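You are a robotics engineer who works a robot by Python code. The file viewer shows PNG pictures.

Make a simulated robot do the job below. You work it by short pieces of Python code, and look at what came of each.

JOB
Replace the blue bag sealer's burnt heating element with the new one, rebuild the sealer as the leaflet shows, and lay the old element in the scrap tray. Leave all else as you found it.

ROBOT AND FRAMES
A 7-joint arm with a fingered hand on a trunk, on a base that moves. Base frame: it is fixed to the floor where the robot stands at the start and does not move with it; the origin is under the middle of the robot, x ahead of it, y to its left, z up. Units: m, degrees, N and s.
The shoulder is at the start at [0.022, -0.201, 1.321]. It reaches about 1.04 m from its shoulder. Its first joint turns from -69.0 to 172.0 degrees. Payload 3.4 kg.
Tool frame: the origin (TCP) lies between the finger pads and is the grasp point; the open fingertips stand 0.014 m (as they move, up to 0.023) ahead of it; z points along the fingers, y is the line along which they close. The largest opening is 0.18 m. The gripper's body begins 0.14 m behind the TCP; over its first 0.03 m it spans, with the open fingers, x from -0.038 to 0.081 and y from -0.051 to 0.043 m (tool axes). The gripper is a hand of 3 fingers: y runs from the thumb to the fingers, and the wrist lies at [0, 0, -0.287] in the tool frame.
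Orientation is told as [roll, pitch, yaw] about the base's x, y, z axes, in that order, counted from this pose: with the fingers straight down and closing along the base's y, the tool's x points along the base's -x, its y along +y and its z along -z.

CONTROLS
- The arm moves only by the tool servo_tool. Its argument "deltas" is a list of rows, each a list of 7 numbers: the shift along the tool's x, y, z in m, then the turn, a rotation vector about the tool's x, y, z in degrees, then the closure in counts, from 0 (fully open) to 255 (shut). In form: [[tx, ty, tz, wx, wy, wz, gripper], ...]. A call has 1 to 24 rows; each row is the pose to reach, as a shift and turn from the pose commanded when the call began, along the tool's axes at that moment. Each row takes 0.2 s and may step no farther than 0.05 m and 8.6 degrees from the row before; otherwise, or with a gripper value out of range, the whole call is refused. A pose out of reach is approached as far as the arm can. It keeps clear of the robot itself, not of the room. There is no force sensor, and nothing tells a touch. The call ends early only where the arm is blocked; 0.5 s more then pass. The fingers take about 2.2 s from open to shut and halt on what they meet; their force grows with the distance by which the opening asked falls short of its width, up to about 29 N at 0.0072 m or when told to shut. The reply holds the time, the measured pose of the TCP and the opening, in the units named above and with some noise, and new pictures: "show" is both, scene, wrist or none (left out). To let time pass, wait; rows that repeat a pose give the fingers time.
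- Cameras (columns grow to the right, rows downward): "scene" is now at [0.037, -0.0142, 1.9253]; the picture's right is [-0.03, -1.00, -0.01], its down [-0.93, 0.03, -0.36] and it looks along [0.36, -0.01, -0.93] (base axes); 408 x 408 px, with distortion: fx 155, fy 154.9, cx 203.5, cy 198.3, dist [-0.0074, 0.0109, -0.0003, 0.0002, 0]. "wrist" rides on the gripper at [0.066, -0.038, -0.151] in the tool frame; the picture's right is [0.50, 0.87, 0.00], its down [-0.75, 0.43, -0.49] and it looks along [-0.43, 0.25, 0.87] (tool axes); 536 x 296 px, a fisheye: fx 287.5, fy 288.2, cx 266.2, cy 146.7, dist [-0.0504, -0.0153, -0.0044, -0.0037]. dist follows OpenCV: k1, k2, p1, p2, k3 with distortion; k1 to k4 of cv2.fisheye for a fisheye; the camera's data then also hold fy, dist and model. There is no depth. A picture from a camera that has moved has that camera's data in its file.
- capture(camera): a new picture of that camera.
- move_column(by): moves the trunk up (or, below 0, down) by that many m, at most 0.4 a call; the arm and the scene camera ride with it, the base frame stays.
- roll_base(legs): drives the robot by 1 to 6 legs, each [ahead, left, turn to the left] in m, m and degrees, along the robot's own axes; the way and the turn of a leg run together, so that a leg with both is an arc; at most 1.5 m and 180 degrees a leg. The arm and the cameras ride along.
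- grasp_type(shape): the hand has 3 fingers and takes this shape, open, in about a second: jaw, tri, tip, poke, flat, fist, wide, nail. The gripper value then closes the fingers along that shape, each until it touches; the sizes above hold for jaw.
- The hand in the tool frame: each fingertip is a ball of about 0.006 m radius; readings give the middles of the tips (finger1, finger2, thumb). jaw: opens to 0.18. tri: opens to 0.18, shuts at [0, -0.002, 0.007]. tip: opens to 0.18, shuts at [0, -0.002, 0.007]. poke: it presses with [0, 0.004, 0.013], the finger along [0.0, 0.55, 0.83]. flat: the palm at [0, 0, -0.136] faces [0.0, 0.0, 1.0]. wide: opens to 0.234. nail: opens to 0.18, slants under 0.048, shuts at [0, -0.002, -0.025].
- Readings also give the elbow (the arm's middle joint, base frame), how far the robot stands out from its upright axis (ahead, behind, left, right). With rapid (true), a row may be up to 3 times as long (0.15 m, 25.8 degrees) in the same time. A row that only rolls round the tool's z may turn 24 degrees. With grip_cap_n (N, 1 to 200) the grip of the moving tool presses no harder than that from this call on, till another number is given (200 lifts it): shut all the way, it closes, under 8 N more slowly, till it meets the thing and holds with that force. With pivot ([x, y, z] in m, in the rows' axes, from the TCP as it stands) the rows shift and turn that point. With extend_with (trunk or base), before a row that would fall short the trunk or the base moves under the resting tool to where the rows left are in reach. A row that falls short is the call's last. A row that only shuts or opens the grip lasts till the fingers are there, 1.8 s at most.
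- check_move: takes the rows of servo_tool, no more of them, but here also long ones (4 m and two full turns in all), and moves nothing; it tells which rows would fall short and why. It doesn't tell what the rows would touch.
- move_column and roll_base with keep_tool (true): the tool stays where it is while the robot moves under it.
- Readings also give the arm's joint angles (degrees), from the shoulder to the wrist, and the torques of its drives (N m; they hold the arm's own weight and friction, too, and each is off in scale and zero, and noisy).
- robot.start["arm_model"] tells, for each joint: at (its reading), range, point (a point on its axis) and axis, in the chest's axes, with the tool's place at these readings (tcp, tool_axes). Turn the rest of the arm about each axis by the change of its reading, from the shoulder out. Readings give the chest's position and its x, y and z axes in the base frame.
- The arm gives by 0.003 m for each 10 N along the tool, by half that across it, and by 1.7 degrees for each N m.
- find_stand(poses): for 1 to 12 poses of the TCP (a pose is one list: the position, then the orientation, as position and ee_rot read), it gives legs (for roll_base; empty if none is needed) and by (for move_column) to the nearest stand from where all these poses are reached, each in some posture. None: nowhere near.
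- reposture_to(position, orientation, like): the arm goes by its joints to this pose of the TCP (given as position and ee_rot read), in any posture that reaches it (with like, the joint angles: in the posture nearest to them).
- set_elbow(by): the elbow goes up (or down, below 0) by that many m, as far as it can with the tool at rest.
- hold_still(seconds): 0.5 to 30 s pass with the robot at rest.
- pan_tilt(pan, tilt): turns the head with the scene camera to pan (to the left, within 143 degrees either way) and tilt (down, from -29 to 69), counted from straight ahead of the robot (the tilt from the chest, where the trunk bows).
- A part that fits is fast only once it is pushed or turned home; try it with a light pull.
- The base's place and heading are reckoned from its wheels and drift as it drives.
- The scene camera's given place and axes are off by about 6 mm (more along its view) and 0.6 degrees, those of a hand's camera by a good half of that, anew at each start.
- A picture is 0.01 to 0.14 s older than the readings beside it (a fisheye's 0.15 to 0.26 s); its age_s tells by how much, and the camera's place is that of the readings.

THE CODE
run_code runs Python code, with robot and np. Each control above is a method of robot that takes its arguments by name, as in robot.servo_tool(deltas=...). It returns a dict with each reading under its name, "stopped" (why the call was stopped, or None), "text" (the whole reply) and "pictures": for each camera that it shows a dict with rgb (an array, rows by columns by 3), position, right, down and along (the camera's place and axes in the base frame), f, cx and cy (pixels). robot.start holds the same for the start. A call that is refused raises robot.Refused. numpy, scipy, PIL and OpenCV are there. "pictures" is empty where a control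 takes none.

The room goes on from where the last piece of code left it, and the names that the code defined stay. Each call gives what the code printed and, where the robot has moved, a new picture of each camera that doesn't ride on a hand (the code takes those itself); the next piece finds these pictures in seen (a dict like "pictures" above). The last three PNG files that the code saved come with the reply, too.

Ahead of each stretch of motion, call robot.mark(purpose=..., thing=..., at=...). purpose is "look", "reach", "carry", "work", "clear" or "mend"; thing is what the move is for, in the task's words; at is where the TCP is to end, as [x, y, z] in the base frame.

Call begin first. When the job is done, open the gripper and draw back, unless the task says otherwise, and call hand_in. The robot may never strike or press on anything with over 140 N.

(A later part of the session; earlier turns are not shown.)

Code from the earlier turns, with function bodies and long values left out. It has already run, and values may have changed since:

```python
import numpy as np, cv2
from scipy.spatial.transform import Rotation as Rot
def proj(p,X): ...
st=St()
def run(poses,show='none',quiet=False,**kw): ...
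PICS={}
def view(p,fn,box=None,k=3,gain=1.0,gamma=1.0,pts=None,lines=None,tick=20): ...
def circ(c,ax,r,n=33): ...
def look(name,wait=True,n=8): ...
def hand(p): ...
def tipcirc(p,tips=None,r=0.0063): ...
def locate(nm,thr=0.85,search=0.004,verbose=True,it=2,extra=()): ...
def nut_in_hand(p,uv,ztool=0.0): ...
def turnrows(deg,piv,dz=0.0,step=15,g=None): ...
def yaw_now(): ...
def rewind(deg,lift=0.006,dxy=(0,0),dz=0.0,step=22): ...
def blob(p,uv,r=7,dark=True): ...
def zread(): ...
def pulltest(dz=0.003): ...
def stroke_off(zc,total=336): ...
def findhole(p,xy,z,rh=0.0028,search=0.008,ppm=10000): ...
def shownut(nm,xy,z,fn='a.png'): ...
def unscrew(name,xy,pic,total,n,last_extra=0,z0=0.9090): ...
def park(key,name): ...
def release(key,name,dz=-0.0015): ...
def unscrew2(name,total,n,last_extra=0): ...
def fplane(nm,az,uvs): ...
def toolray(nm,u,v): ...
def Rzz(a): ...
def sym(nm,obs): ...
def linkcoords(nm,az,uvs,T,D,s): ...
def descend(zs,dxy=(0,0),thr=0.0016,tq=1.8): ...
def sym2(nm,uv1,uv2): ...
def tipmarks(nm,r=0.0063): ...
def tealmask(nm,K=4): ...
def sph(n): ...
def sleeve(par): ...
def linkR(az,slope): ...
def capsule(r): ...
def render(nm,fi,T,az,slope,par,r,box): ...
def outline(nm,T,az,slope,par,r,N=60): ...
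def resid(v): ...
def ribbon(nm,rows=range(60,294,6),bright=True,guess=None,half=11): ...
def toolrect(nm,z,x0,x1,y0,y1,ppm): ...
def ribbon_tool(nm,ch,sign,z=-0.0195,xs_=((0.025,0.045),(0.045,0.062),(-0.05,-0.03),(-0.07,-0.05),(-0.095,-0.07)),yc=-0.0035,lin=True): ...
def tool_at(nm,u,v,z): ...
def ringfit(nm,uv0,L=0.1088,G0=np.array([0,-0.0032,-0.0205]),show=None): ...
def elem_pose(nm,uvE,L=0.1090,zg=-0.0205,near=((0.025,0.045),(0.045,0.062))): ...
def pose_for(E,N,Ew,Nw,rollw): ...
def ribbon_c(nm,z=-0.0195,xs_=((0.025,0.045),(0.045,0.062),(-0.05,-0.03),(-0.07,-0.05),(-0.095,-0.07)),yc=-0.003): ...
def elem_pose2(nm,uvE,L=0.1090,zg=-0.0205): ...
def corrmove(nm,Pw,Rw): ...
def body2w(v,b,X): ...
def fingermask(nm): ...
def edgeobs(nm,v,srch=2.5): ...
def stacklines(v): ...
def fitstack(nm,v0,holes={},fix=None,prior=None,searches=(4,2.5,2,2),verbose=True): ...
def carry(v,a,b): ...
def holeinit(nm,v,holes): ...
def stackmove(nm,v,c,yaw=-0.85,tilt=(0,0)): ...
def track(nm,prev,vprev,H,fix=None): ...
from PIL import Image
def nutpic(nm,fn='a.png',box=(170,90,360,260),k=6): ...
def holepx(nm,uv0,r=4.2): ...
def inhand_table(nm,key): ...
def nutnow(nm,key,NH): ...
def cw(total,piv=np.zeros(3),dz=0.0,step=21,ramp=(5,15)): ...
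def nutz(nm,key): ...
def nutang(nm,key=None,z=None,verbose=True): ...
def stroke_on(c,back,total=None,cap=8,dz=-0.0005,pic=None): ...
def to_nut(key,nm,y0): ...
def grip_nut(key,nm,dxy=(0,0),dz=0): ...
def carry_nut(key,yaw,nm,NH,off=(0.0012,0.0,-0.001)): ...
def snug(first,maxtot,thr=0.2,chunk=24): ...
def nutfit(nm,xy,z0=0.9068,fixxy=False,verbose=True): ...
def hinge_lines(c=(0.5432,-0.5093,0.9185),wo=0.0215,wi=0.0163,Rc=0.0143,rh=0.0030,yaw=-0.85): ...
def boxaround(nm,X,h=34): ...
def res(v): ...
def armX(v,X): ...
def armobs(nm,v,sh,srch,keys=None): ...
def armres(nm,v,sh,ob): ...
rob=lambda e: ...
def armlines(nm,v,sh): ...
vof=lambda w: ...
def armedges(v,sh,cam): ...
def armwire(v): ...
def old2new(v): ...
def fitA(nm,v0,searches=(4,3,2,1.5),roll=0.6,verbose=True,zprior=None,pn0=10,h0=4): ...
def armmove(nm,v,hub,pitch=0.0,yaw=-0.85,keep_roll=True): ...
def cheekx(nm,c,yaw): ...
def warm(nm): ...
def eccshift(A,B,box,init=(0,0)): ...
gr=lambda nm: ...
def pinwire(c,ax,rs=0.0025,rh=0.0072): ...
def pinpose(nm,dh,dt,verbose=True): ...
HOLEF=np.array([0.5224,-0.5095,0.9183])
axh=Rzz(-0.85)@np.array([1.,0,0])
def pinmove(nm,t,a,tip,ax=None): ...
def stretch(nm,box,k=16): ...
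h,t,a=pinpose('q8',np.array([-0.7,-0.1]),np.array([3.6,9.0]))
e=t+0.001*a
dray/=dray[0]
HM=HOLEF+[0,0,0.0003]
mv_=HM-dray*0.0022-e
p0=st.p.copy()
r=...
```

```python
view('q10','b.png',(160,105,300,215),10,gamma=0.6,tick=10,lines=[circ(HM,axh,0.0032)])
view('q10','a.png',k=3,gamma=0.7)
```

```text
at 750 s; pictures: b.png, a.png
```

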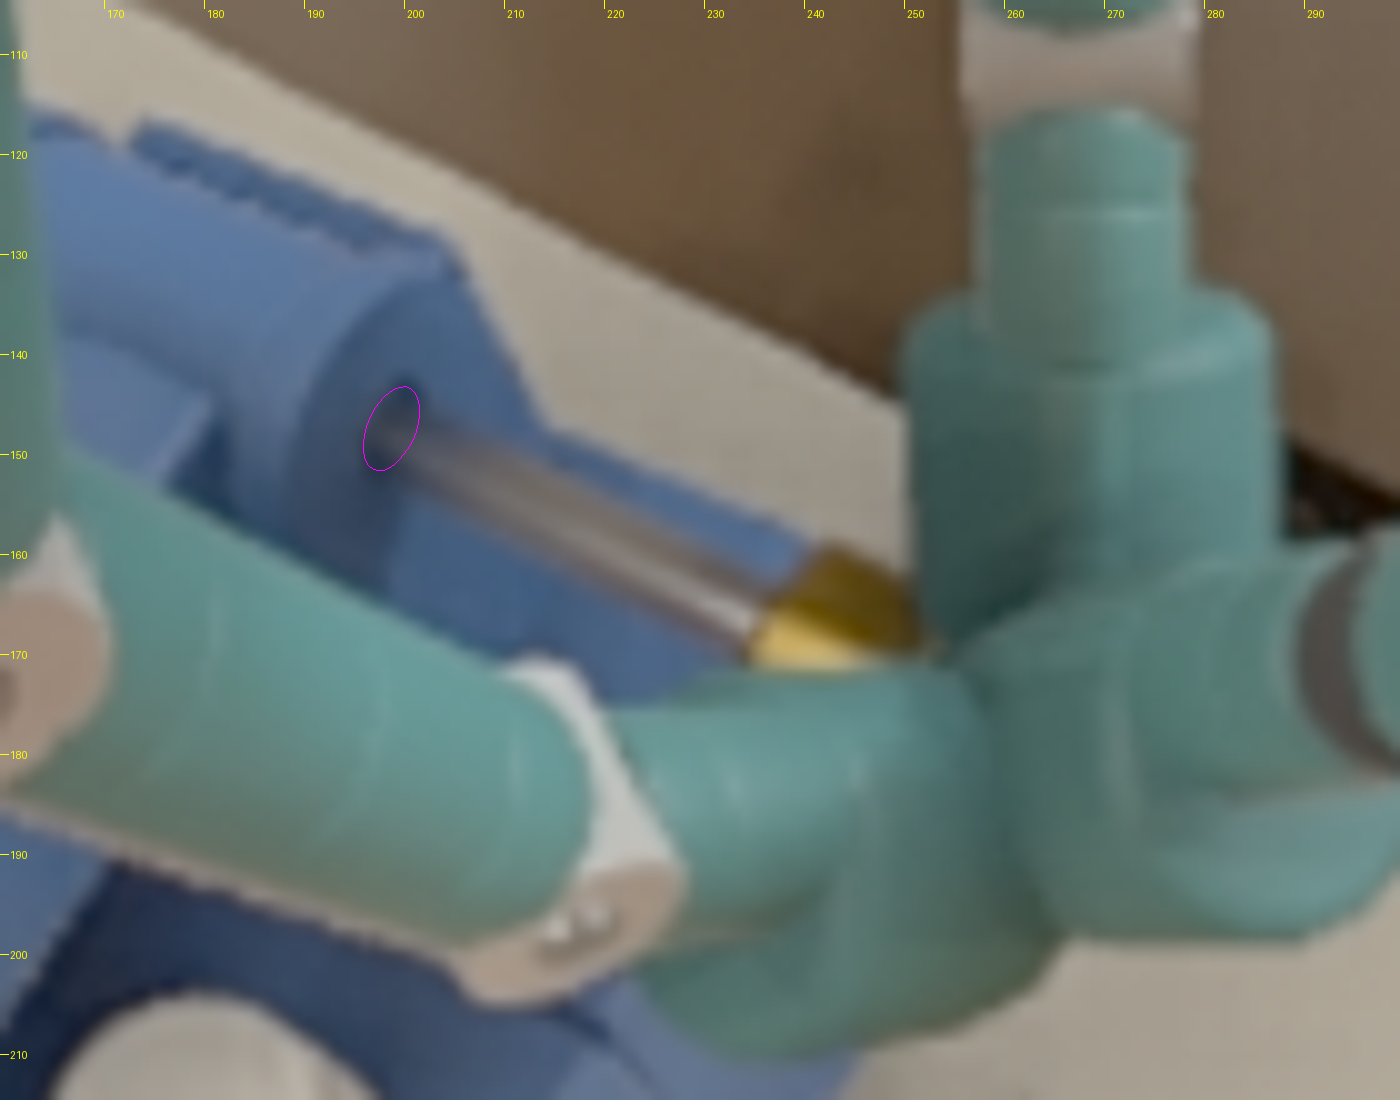

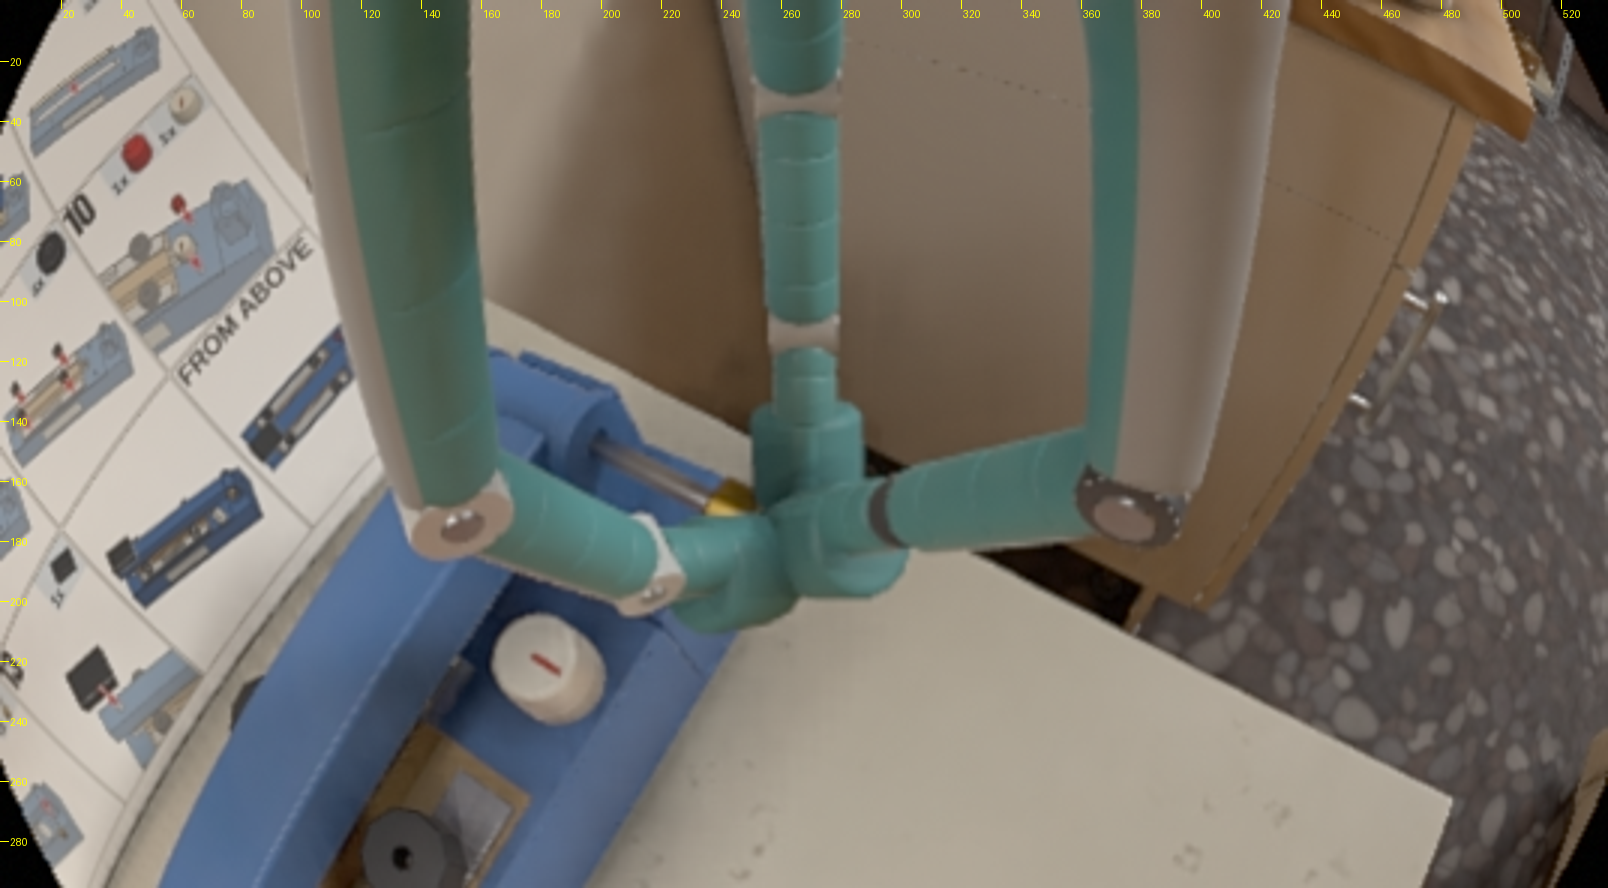

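```python
import inspect
c=HM-axh*0.040
view('q10','a.png',box=(150,90,350,230),k=6,gamma=0.7,pts=[HM],tick=10)
view('q9','b.png',box=(150,90,350,230),k=6,gamma=0.7,pts=[HM],tick=10)
view('q10','c.png',k=2,gamma=0.7)
```

```text
at 750 s; pictures: a.png, b.png, c.png
```

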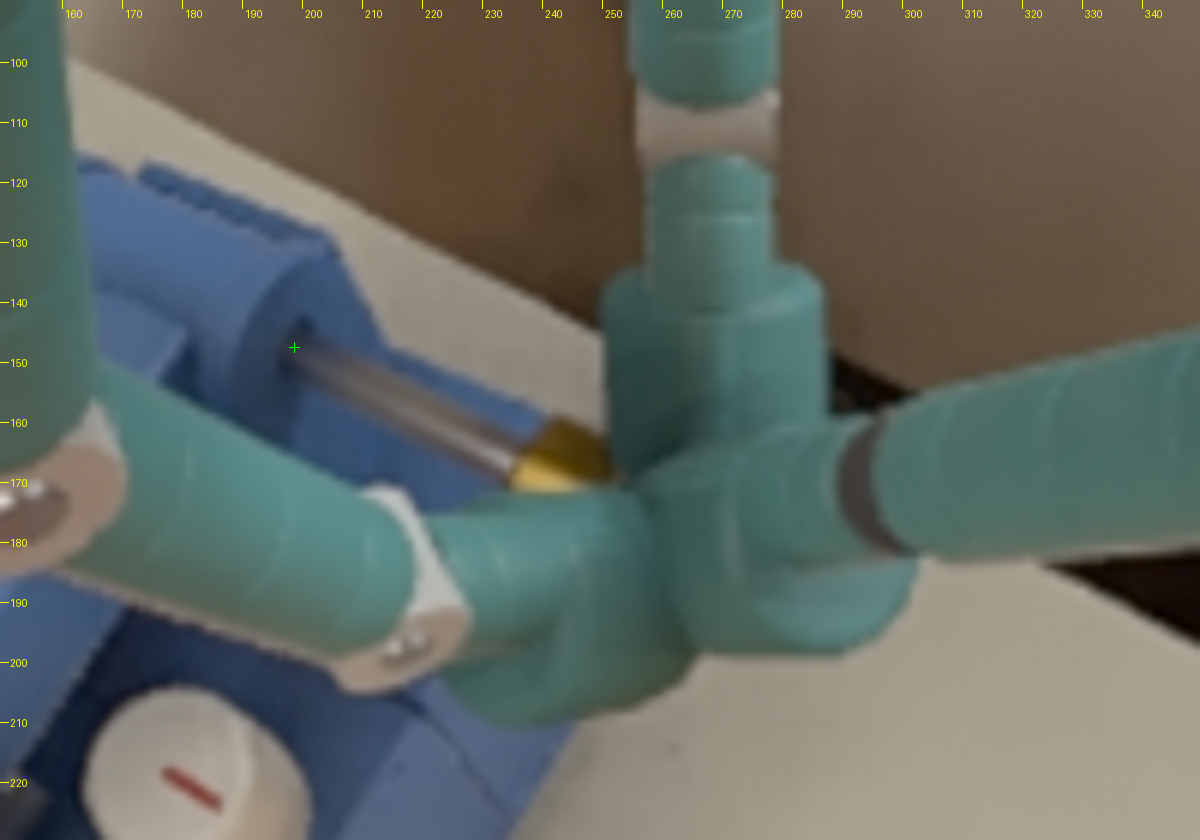

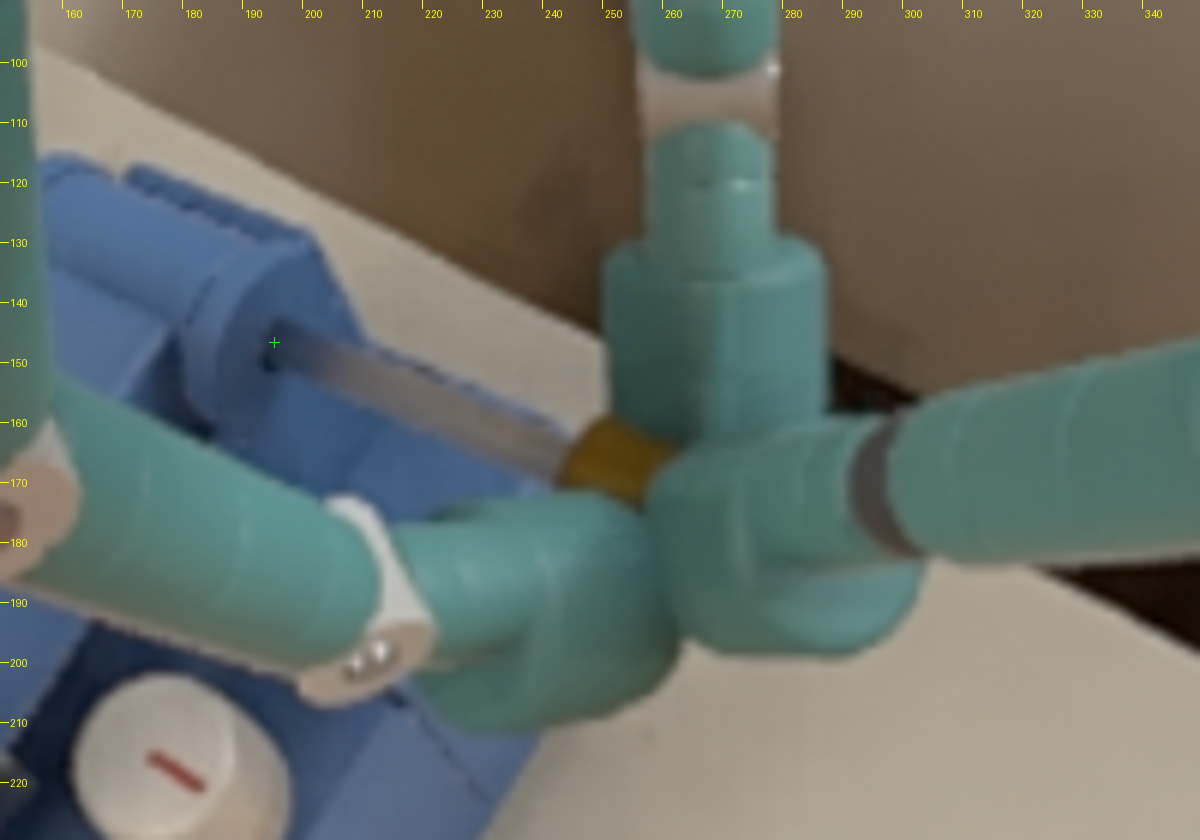

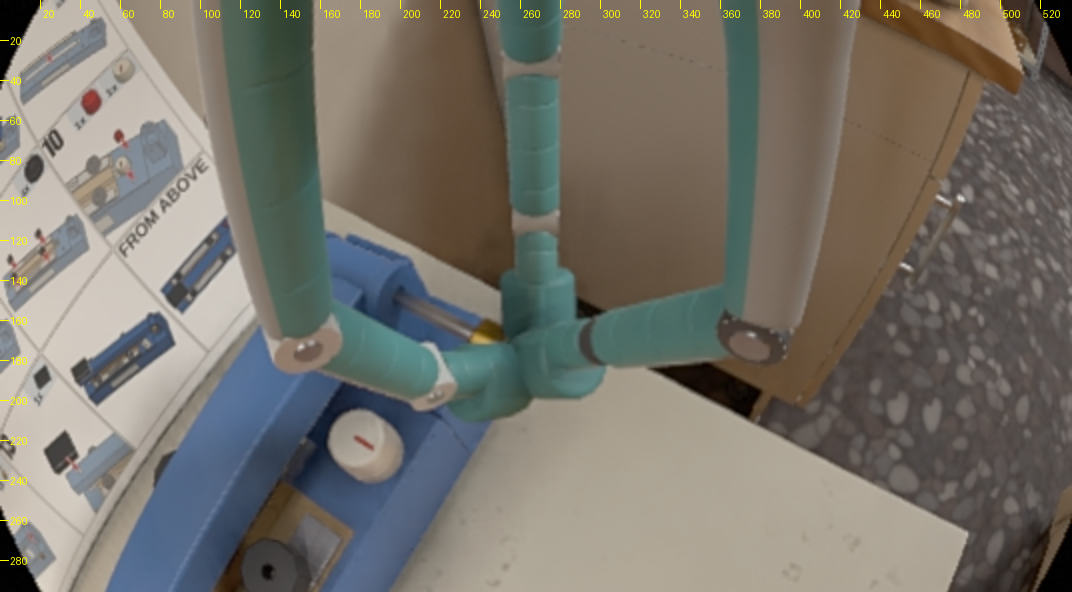

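```python
def pinat(out,droop,side=0,h=None):
    # out: distance from cheek face to head's front face
    h=HM if h is None else h
    a=axh+np.array([0,side,droop]);a/=np.linalg.norm(a)
    return h-a*(out+0.006),a
def pinlines(c,a,p):
    L=pinwire(c,a)[:2]
    d=c-p['position'];n=np.cross(a,d);n/=np.linalg.norm(n)
    for s in(-1,1):
        L.append(np.array([c+a*0.006+s*n*0.0025,c+a*0.04+s*n*0.0025]))
        L.append(np.array([c-a*0.006+s*n*0.0072,c+a*0.006+s*n*0.0072]))
    return L
p=PICS['q10']
fs=[]
for i,(o,d) in enumerate([(0.030,0.0),(0.030,0.08),(0.032,0.12),(0.033,0.16)]):
    c,a=pinat(o,d);print(o,d,c)
    view('q10',f't{i}.png',box=(185,130,285,200),k=7,gamma=0.7,lines=pinlines(c,a,p)+tipcirc(p),tick=10);fs.append(f't{i}.png')
ims=[Image.open(f) for f in fs];W,H=ims[0].size
o=Image.new('RGB',(2*W,2*H))
for i,im in enumerate(ims):o.paste(im,((i%2)*W,(i//2)*H))
o.save('a.png')
import os
for f in fs: os.remove(f)
print(hand(p), p['position'])
```

```text
0.03 0.0 [ 0.4864 -0.509   0.9186]
0.03 0.08 [ 0.4865 -0.509   0.9157]
0.032 0.12 [ 0.4847 -0.5089  0.9141]
0.033 0.16 [ 0.4839 -0.5089  0.9124]
(array([ 0.4648, -0.5074,  0.9277]), array([[ 0.0372,  0.9913,  0.1262],
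       [ 0.9993, -0.0372, -0.0022],
       [ 0.0025,  0.1262, -0.992 ]])) [ 0.4098 -0.4438  1.0798]
at 750 s; pictures: a.png
```

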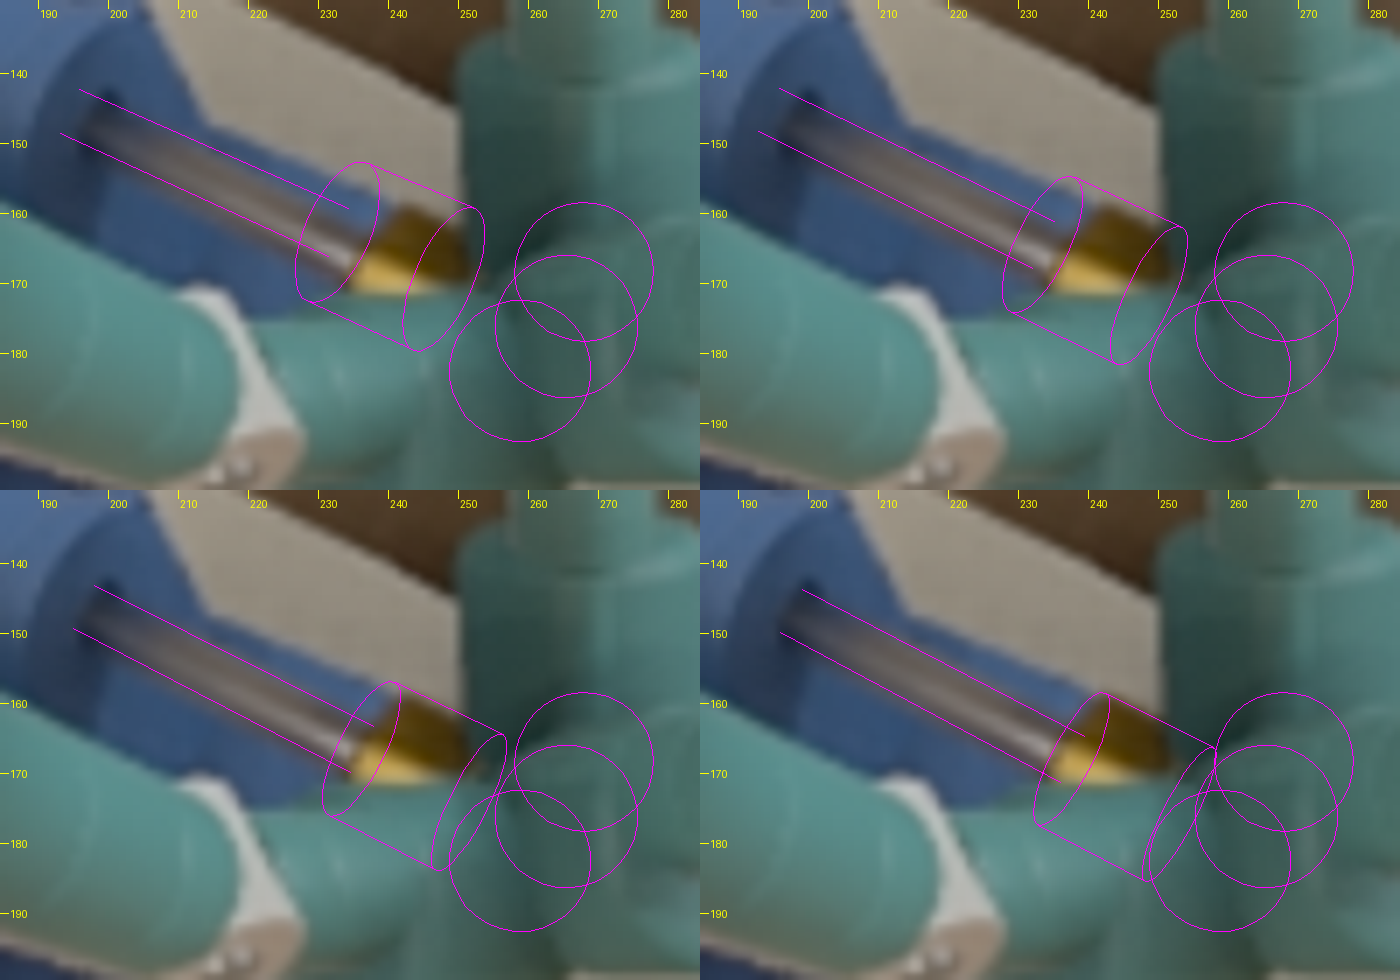

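```python
print([k for k in PICS if k[0] in 'pq'])
for k in ['p1','p2','p3','p4','p5','p6']:
    if k in PICS: print(k,hand(PICS[k])[0],PICS[k]['read']['fingertips'] if 'read' in PICS[k] else None)
view('p1','a.png',box=(130,70,370,250),k=5,gamma=0.7,lines=tipcirc(PICS['p1']) if 'read' in PICS['p1'] else None,tick=10)
view('p5','b.png',box=(130,70,370,250),k=5,gamma=0.7,lines=tipcirc(PICS['p5']) if 'read' in PICS['p5'] else None,tick=10)
view('q3','c.png',box=(130,70,370,250),k=5,gamma=0.7,lines=tipcirc(PICS['q3']),tick=10)
```

```text
['p1', 'p1b', 'p1c', 'p2', 'p2b', 'p3', 'p4', 'p5', 'p6', 'p7', 'p8', 'q1', 'q2', 'q3', 'q4', 'q5', 'q6', 'q7', 'q8', 'q9', 'q10']
p1 [ 0.4992 -0.5117  0.9733] [[0.0341, 0.0199, 0.0063], [-0.0341, 0.02, 0.0078], [0.0, -0.0386, 0.0065]]
p2 [ 0.4992 -0.5095  0.9466] [[0.0173, 0.0092, 0.0062], [-0.0173, 0.009, 0.0071], [-0.0004, -0.0207, 0.0068]]
p3 [ 0.5004 -0.5079  0.9241] [[0.0049, 0.0027, 0.008], [-0.0079, 0.0031, 0.0084], [0.0004, -0.0062, 0.0079]]
p4 [ 0.5073 -0.5094  0.9254] [[0.015, 0.0098, 0.0068], [-0.0147, 0.0081, 0.0065], [-0.0003, -0.0165, 0.008]]
p5 [ 0.5066 -0.509   0.9249] [[0.0108, 0.005, 0.007], [-0.0127, 0.0059, 0.0069], [0.0002, -0.0033, 0.0064]]
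p6 [ 0.4958 -0.5106  0.9244] [[0.0107, 0.0042, 0.0071], [-0.0114, 0.0051, 0.0074], [0.0005, -0.0034, 0.005]]
at 750 s; pictures: a.png, b.png, c.png
```

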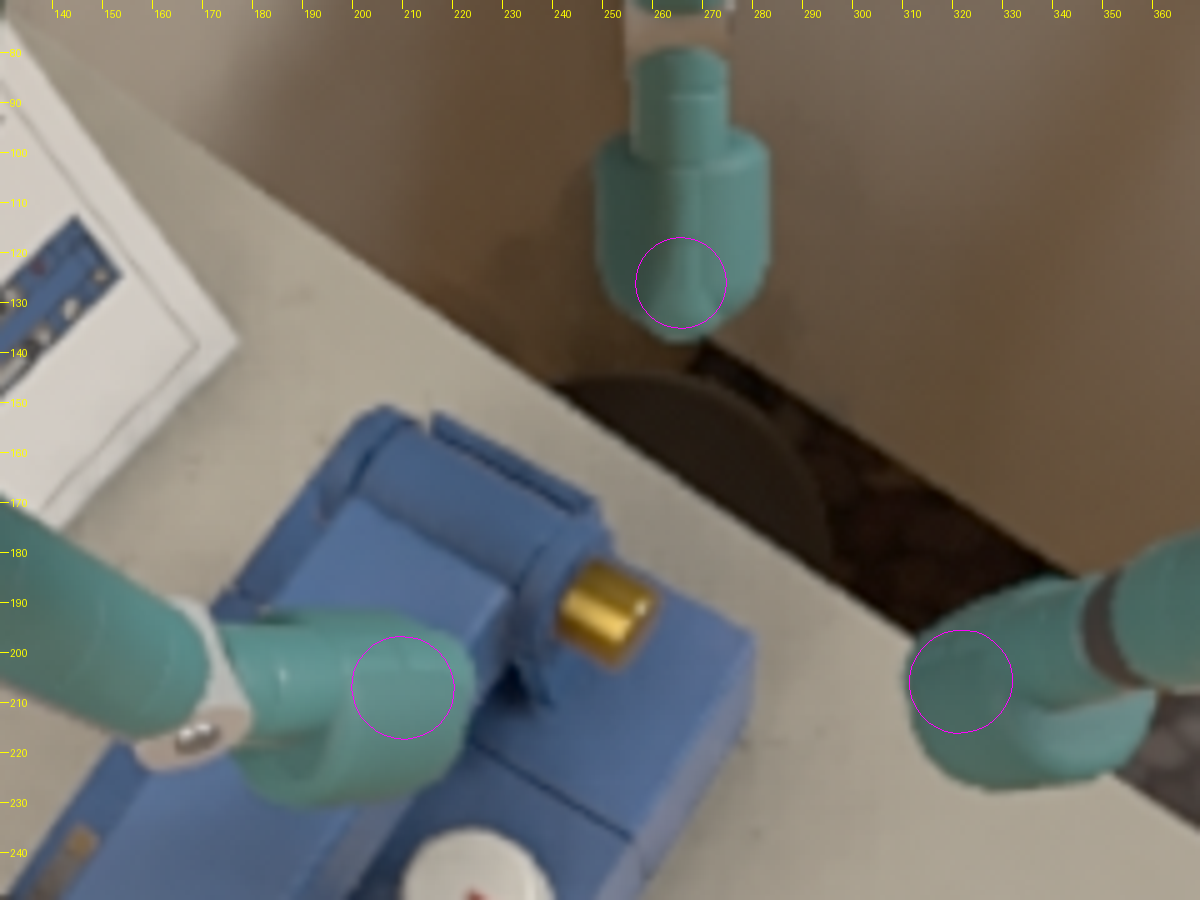

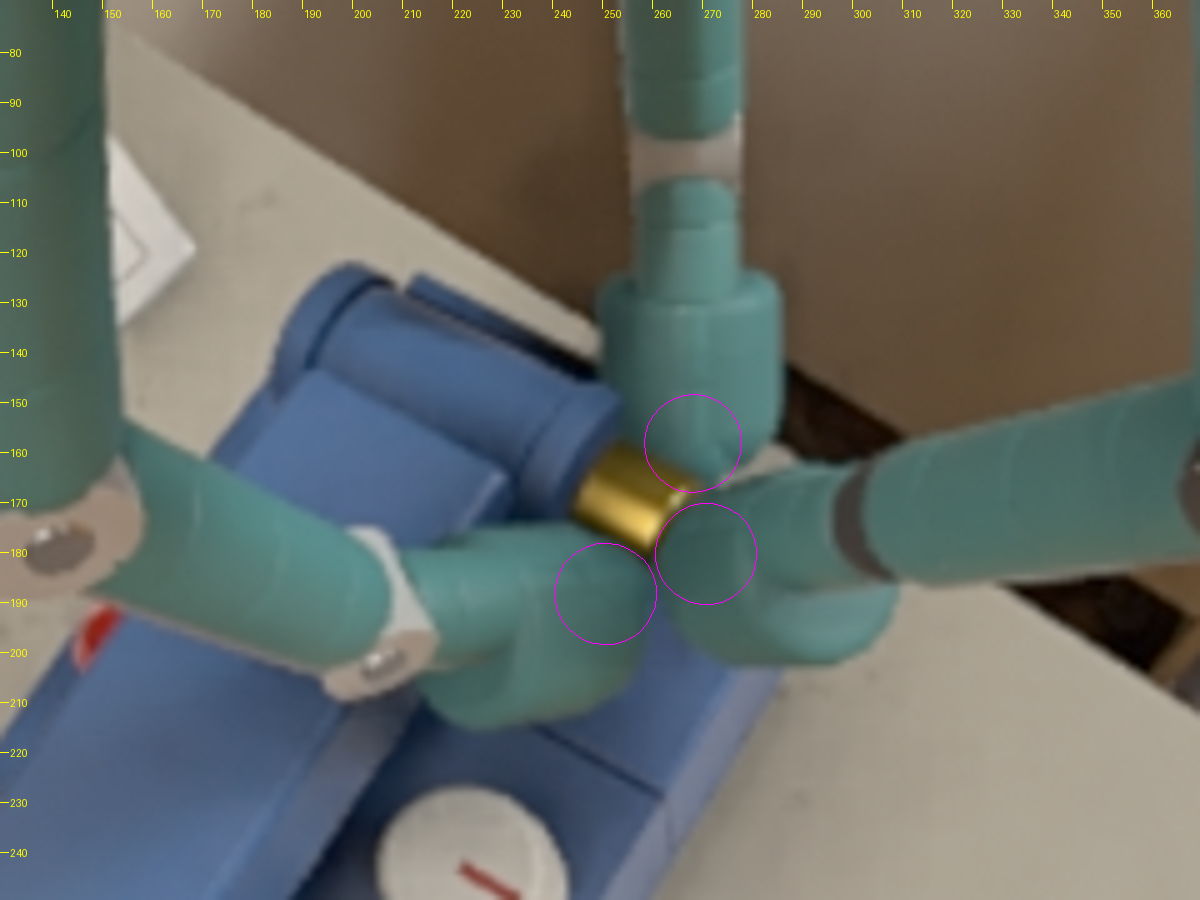

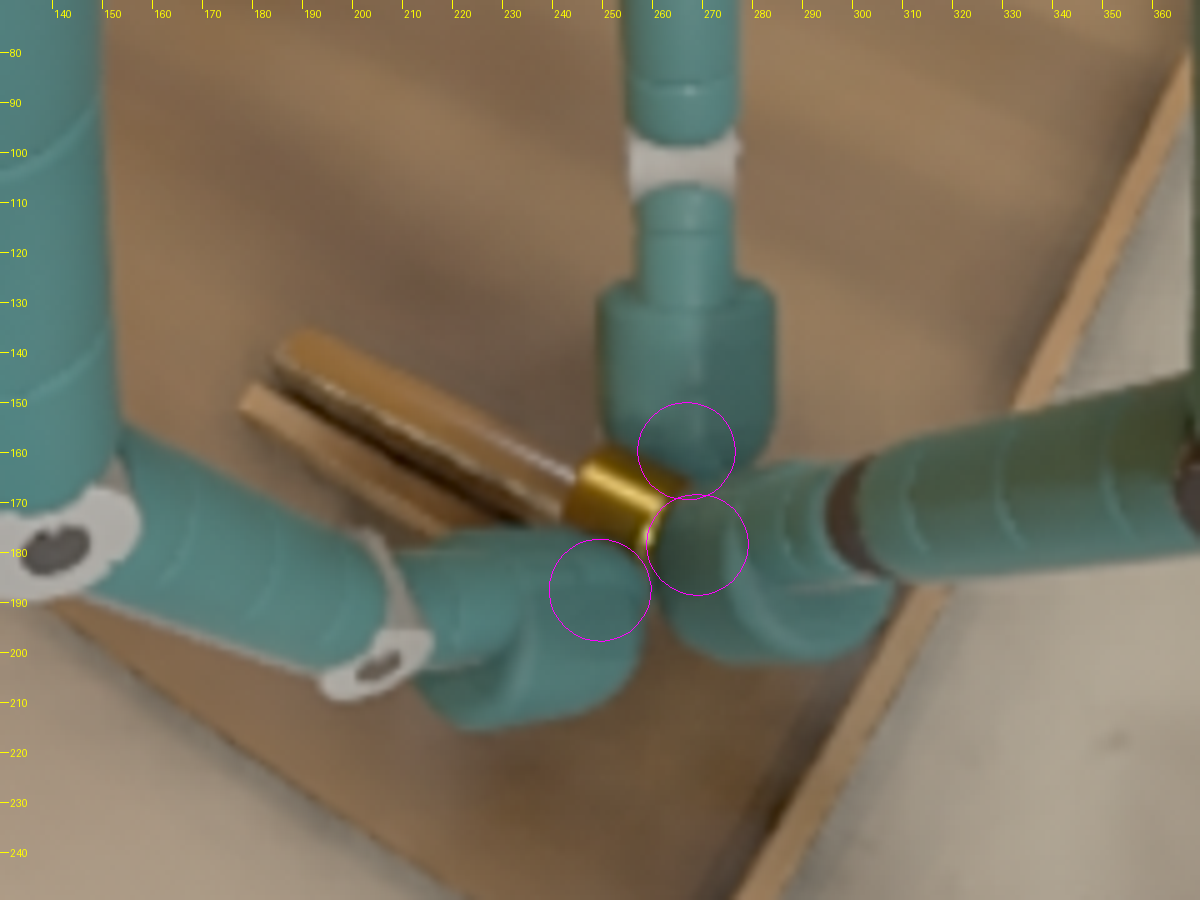

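```python
Pa,Ra=hand(PICS['q10']);off=st.p-Pa;print(off)
Rp=Rot.from_rotvec([0,0,np.radians(1.2)]).as_matrix()@st.R
tgt=np.array([0.4640,-0.5079,0.9210])
robot.mark(purpose='mend',thing='hinge pin',at=list(map(float,tgt)))
r=run([(np.array([0.4622,-0.5076,0.9272])+off,st.R,255),(np.array([0.4612,-0.5078,0.9240])+off,Rp,255),(np.array([0.4620,-0.5079,0.9214])+off,Rp,255),(tgt+off,Rp,255)])
look('q11');locate('q11');print(st.last.get('joint_torques'))
p=PICS['q11'];c,a=pinat(0.0345,0.135)
view('q11','a.png',box=(165,110,305,215),k=8,gamma=0.7,lines=pinlines(c,a,p)+tipcirc(p),tick=10)
view('q11','b.png',box=(165,110,305,215),k=8,gamma=0.7,tick=10)
print(st.last.keys())
```

```text
[ 0.0012  0.0013 -0.0012]
t 750.9 pos [0.4653, -0.507, 0.9187] rot [7.2, 0.2, -91.1] gap 0.0 stopped None | err mm [ 0.1 -0.4 -1.1] elbow [0.0765, -0.5836, 1.2934] q [51.5, 85.2, -67.8, 113.9, 76.2, -69.9, 31.6]
q11 tcp(cam) [ 0.4649 -0.5078  0.9206] [  7.25   0.2  -91.11] cmd [ 0.4652 -0.5066  0.9198] read [0.4654, -0.5068, 0.9189] gap 0.0 tips [[0.0049, 0.0026, 0.007], [-0.0064, 0.0025, 0.0071], [0.0001, 0.0006, 0.0045]]
  loc q11: n=8 med=0.10 dv [-0.1 -0.3 -0.8] [-0.02  0.02 -0.01] sd [0.35 0.25 0.39] hand [ 0.4648 -0.5081  0.9198] [  7.23   0.17 -91.12]
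None
dict_keys(['stopped', 'text', 'time_s', 'position', 'ee_rot', 'finger_gap', 'shape', 'fingertips', 'joint angles', 'joint torques', 'elbow', 'trunk travel left (down, up)', 'robot x, y, heading', 'stands out', 'chest position', 'chest axes', 'head pan, tilt', 'pictures'])
at 751 s; pictures: scene, a.png, b.png
```

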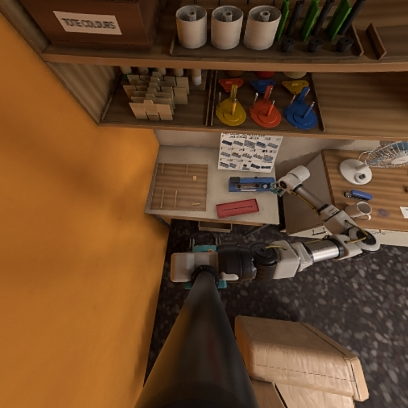

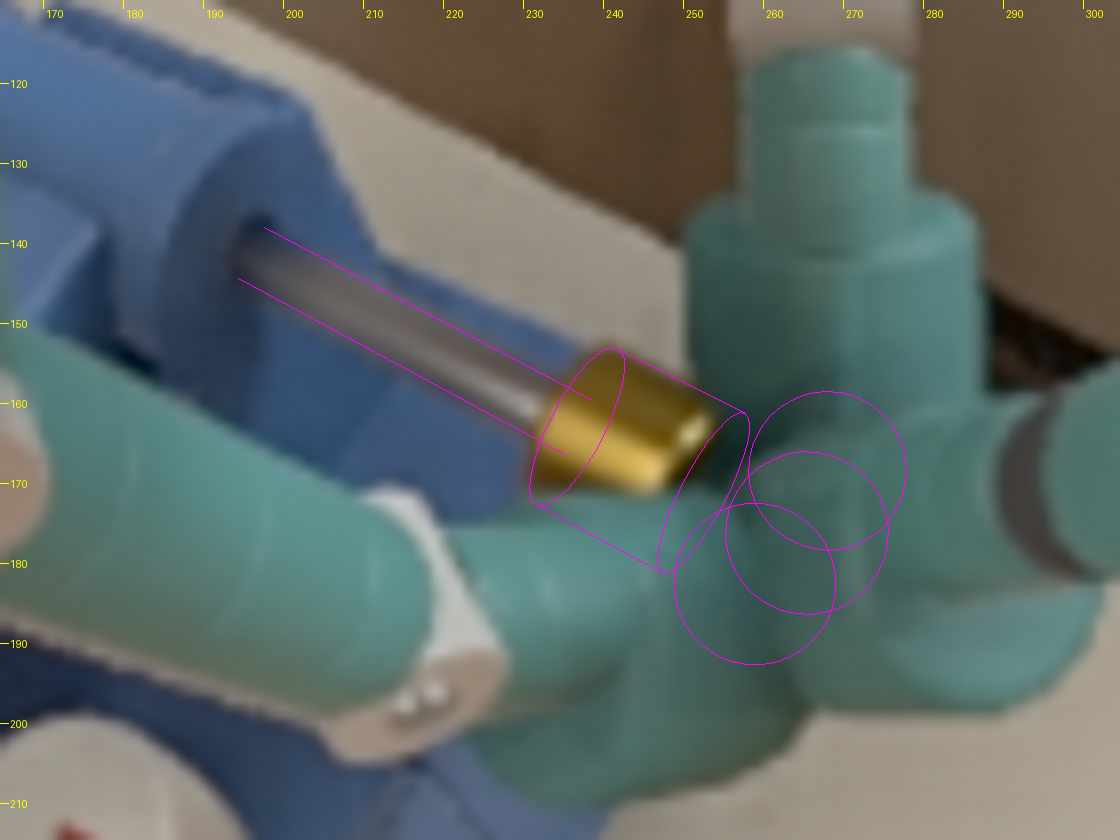

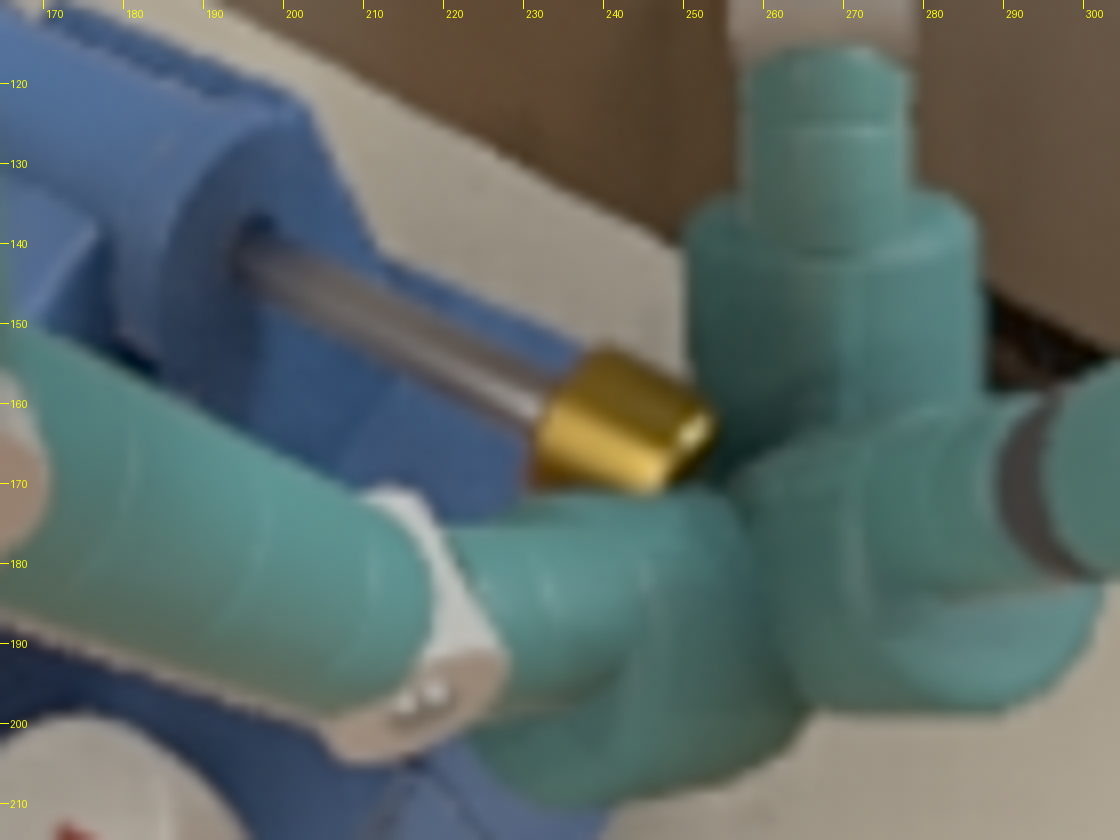

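```python
print(st.last['joint torques'])
p0=st.p.copy()
robot.mark(purpose='work',thing='hinge pin',at=[0.477,-0.5083,0.9245])
rows=[(p0+axh*x/1e3+np.array([0,0,z/1e3]),st.R,255) for x,z in[(2,0.8),(4,1.6),(6,2.5),(8,3.3),(10,3.9),(12,4.3)]]
r=run(rows);print(r['joint torques'])
look('q12');locate('q12');print(st.last['joint torques'])
p=PICS['q12'];c,a=pinat(0.023,0.07)
view('q12','a.png',box=(165,110,305,215),k=8,gamma=0.7,lines=pinlines(c,a,p)+tipcirc(p),pts=[HM],tick=10)
view('q12','b.png',box=(165,110,305,215),k=8,gamma=0.7,tick=10)
```

```text
[11.06, 11.97, 9.79, -0.14, -0.86, 0.06, 0.01]
t 753.0 pos [0.4769, -0.5054, 0.9241] rot [7.3, 0.1, -91.2] gap 0.0 stopped None | err mm [-0.3  1.3  0. ] elbow [0.0895, -0.5821, 1.29] q [52.4, 83.6, -67.0, 112.2, 76.5, -71.6, 31.0]
[12.02, 11.33, 9.87, -0.44, -0.93, 0.07, -0.01]
q12 tcp(cam) [ 0.4761 -0.5079  0.924 ] [  7.22   0.18 -91.17] cmd [ 0.4772 -0.5067  0.9241] read [0.4768, -0.5054, 0.9241] gap 0.0 tips [[0.0049, 0.0026, 0.007], [-0.0063, 0.0017, 0.0069], [0.0001, 0.0006, 0.0045]]
  loc q12: n=9 med=0.08 dv [0.5 0.1 0.5] [-0.   -0.03  0.04] sd [0.36 0.24 0.36] hand [ 0.4766 -0.5078  0.9245] [  7.25   0.18 -91.13]
[11.34, 11.77, 10.12, 0.05, -0.93, 0.14, -0.02]
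at 754 s; pictures: scene, a.png, b.png
```

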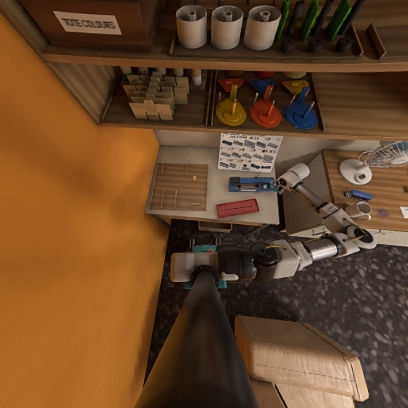

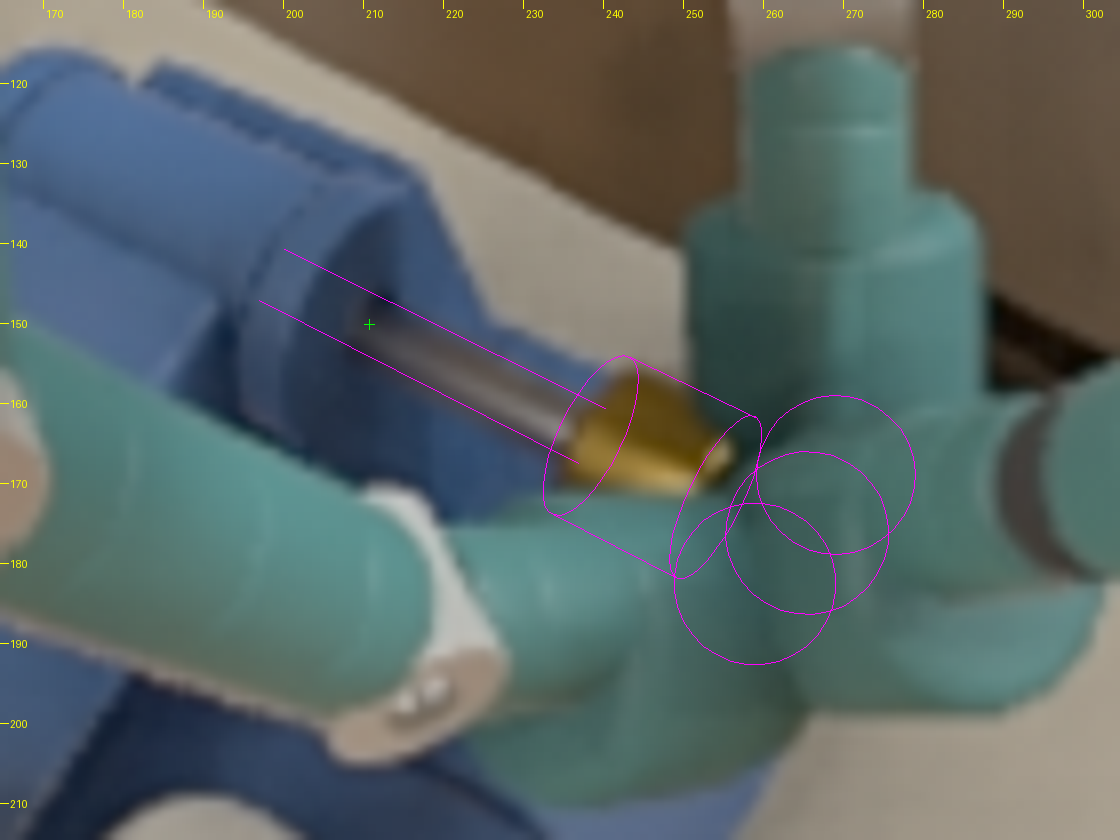

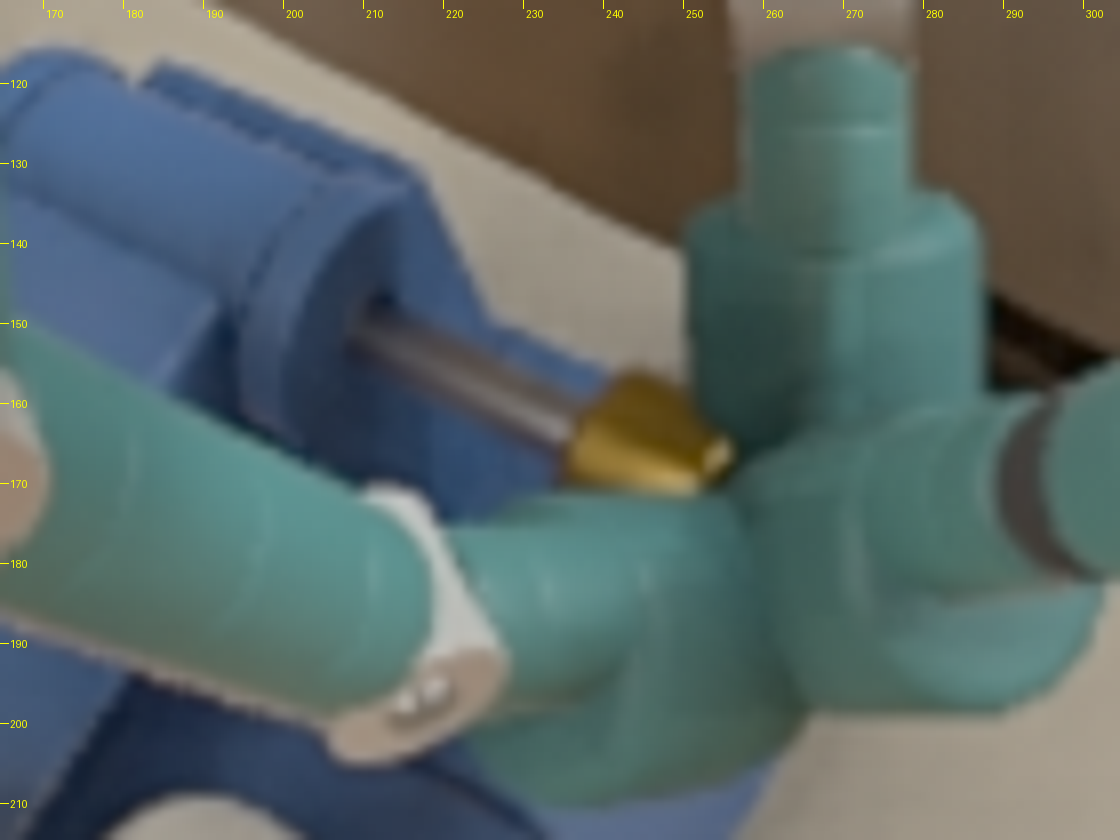

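```python
p0=st.p.copy()
robot.mark(purpose='work',thing='hinge pin',at=[0.4886,-0.5083,0.9245])
rows=[(p0+axh*x/1e3+np.array([0,-y/1e3,z/1e3]),st.R,255) for x,y,z in[(2.5,0,0.1),(5,0.1,0.2),(7.5,0.2,0.3),(10,0.2,0.3),(12,0.2,0.3)]]
r=run(rows);print(r['joint torques'])
look('q13');locate('q13');print(st.last['joint torques'])
p=PICS['q13'];c,a=pinat(0.012,0.04)
view('q13','a.png',box=(165,110,305,215),k=8,gamma=0.7,lines=pinlines(c,a,p)+tipcirc(p),pts=[HM],tick=10)
view('q13','b.png',box=(165,110,305,215),k=8,gamma=0.7,tick=10)
```

```text
t 754.8 pos [0.4871, -0.5061, 0.9248] rot [7.4, 0.2, -91.2] gap 0.0 stopped None | err mm [-2.1  1.   0.4] elbow [0.0959, -0.5762, 1.2811] q [52.9, 81.9, -66.5, 110.2, 76.6, -72.6, 30.2]
[12.85, 10.93, 10.39, -0.3, -1.03, -0.01, -0.03]
q13 tcp(cam) [ 0.4871 -0.5094  0.9242] [  7.19   0.14 -91.06] cmd [ 0.4892 -0.5071  0.9244] read [0.4873, -0.5061, 0.925] gap 0.0 tips [[0.0049, 0.0026, 0.007], [-0.0063, 0.0017, 0.0069], [0.0001, 0.0006, 0.0045]]
  loc q13: n=8 med=0.07 dv [0.8 0.5 1. ] [ 0.02 -0.05 -0.06] sd [0.36 0.23 0.34] hand [ 0.4879 -0.5089  0.9251] [  7.23   0.16 -91.12]
[12.21, 11.8, 10.14, 0.17, -0.94, 0.09, 0.0]
at 755 s; pictures: scene, a.png, b.png
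```

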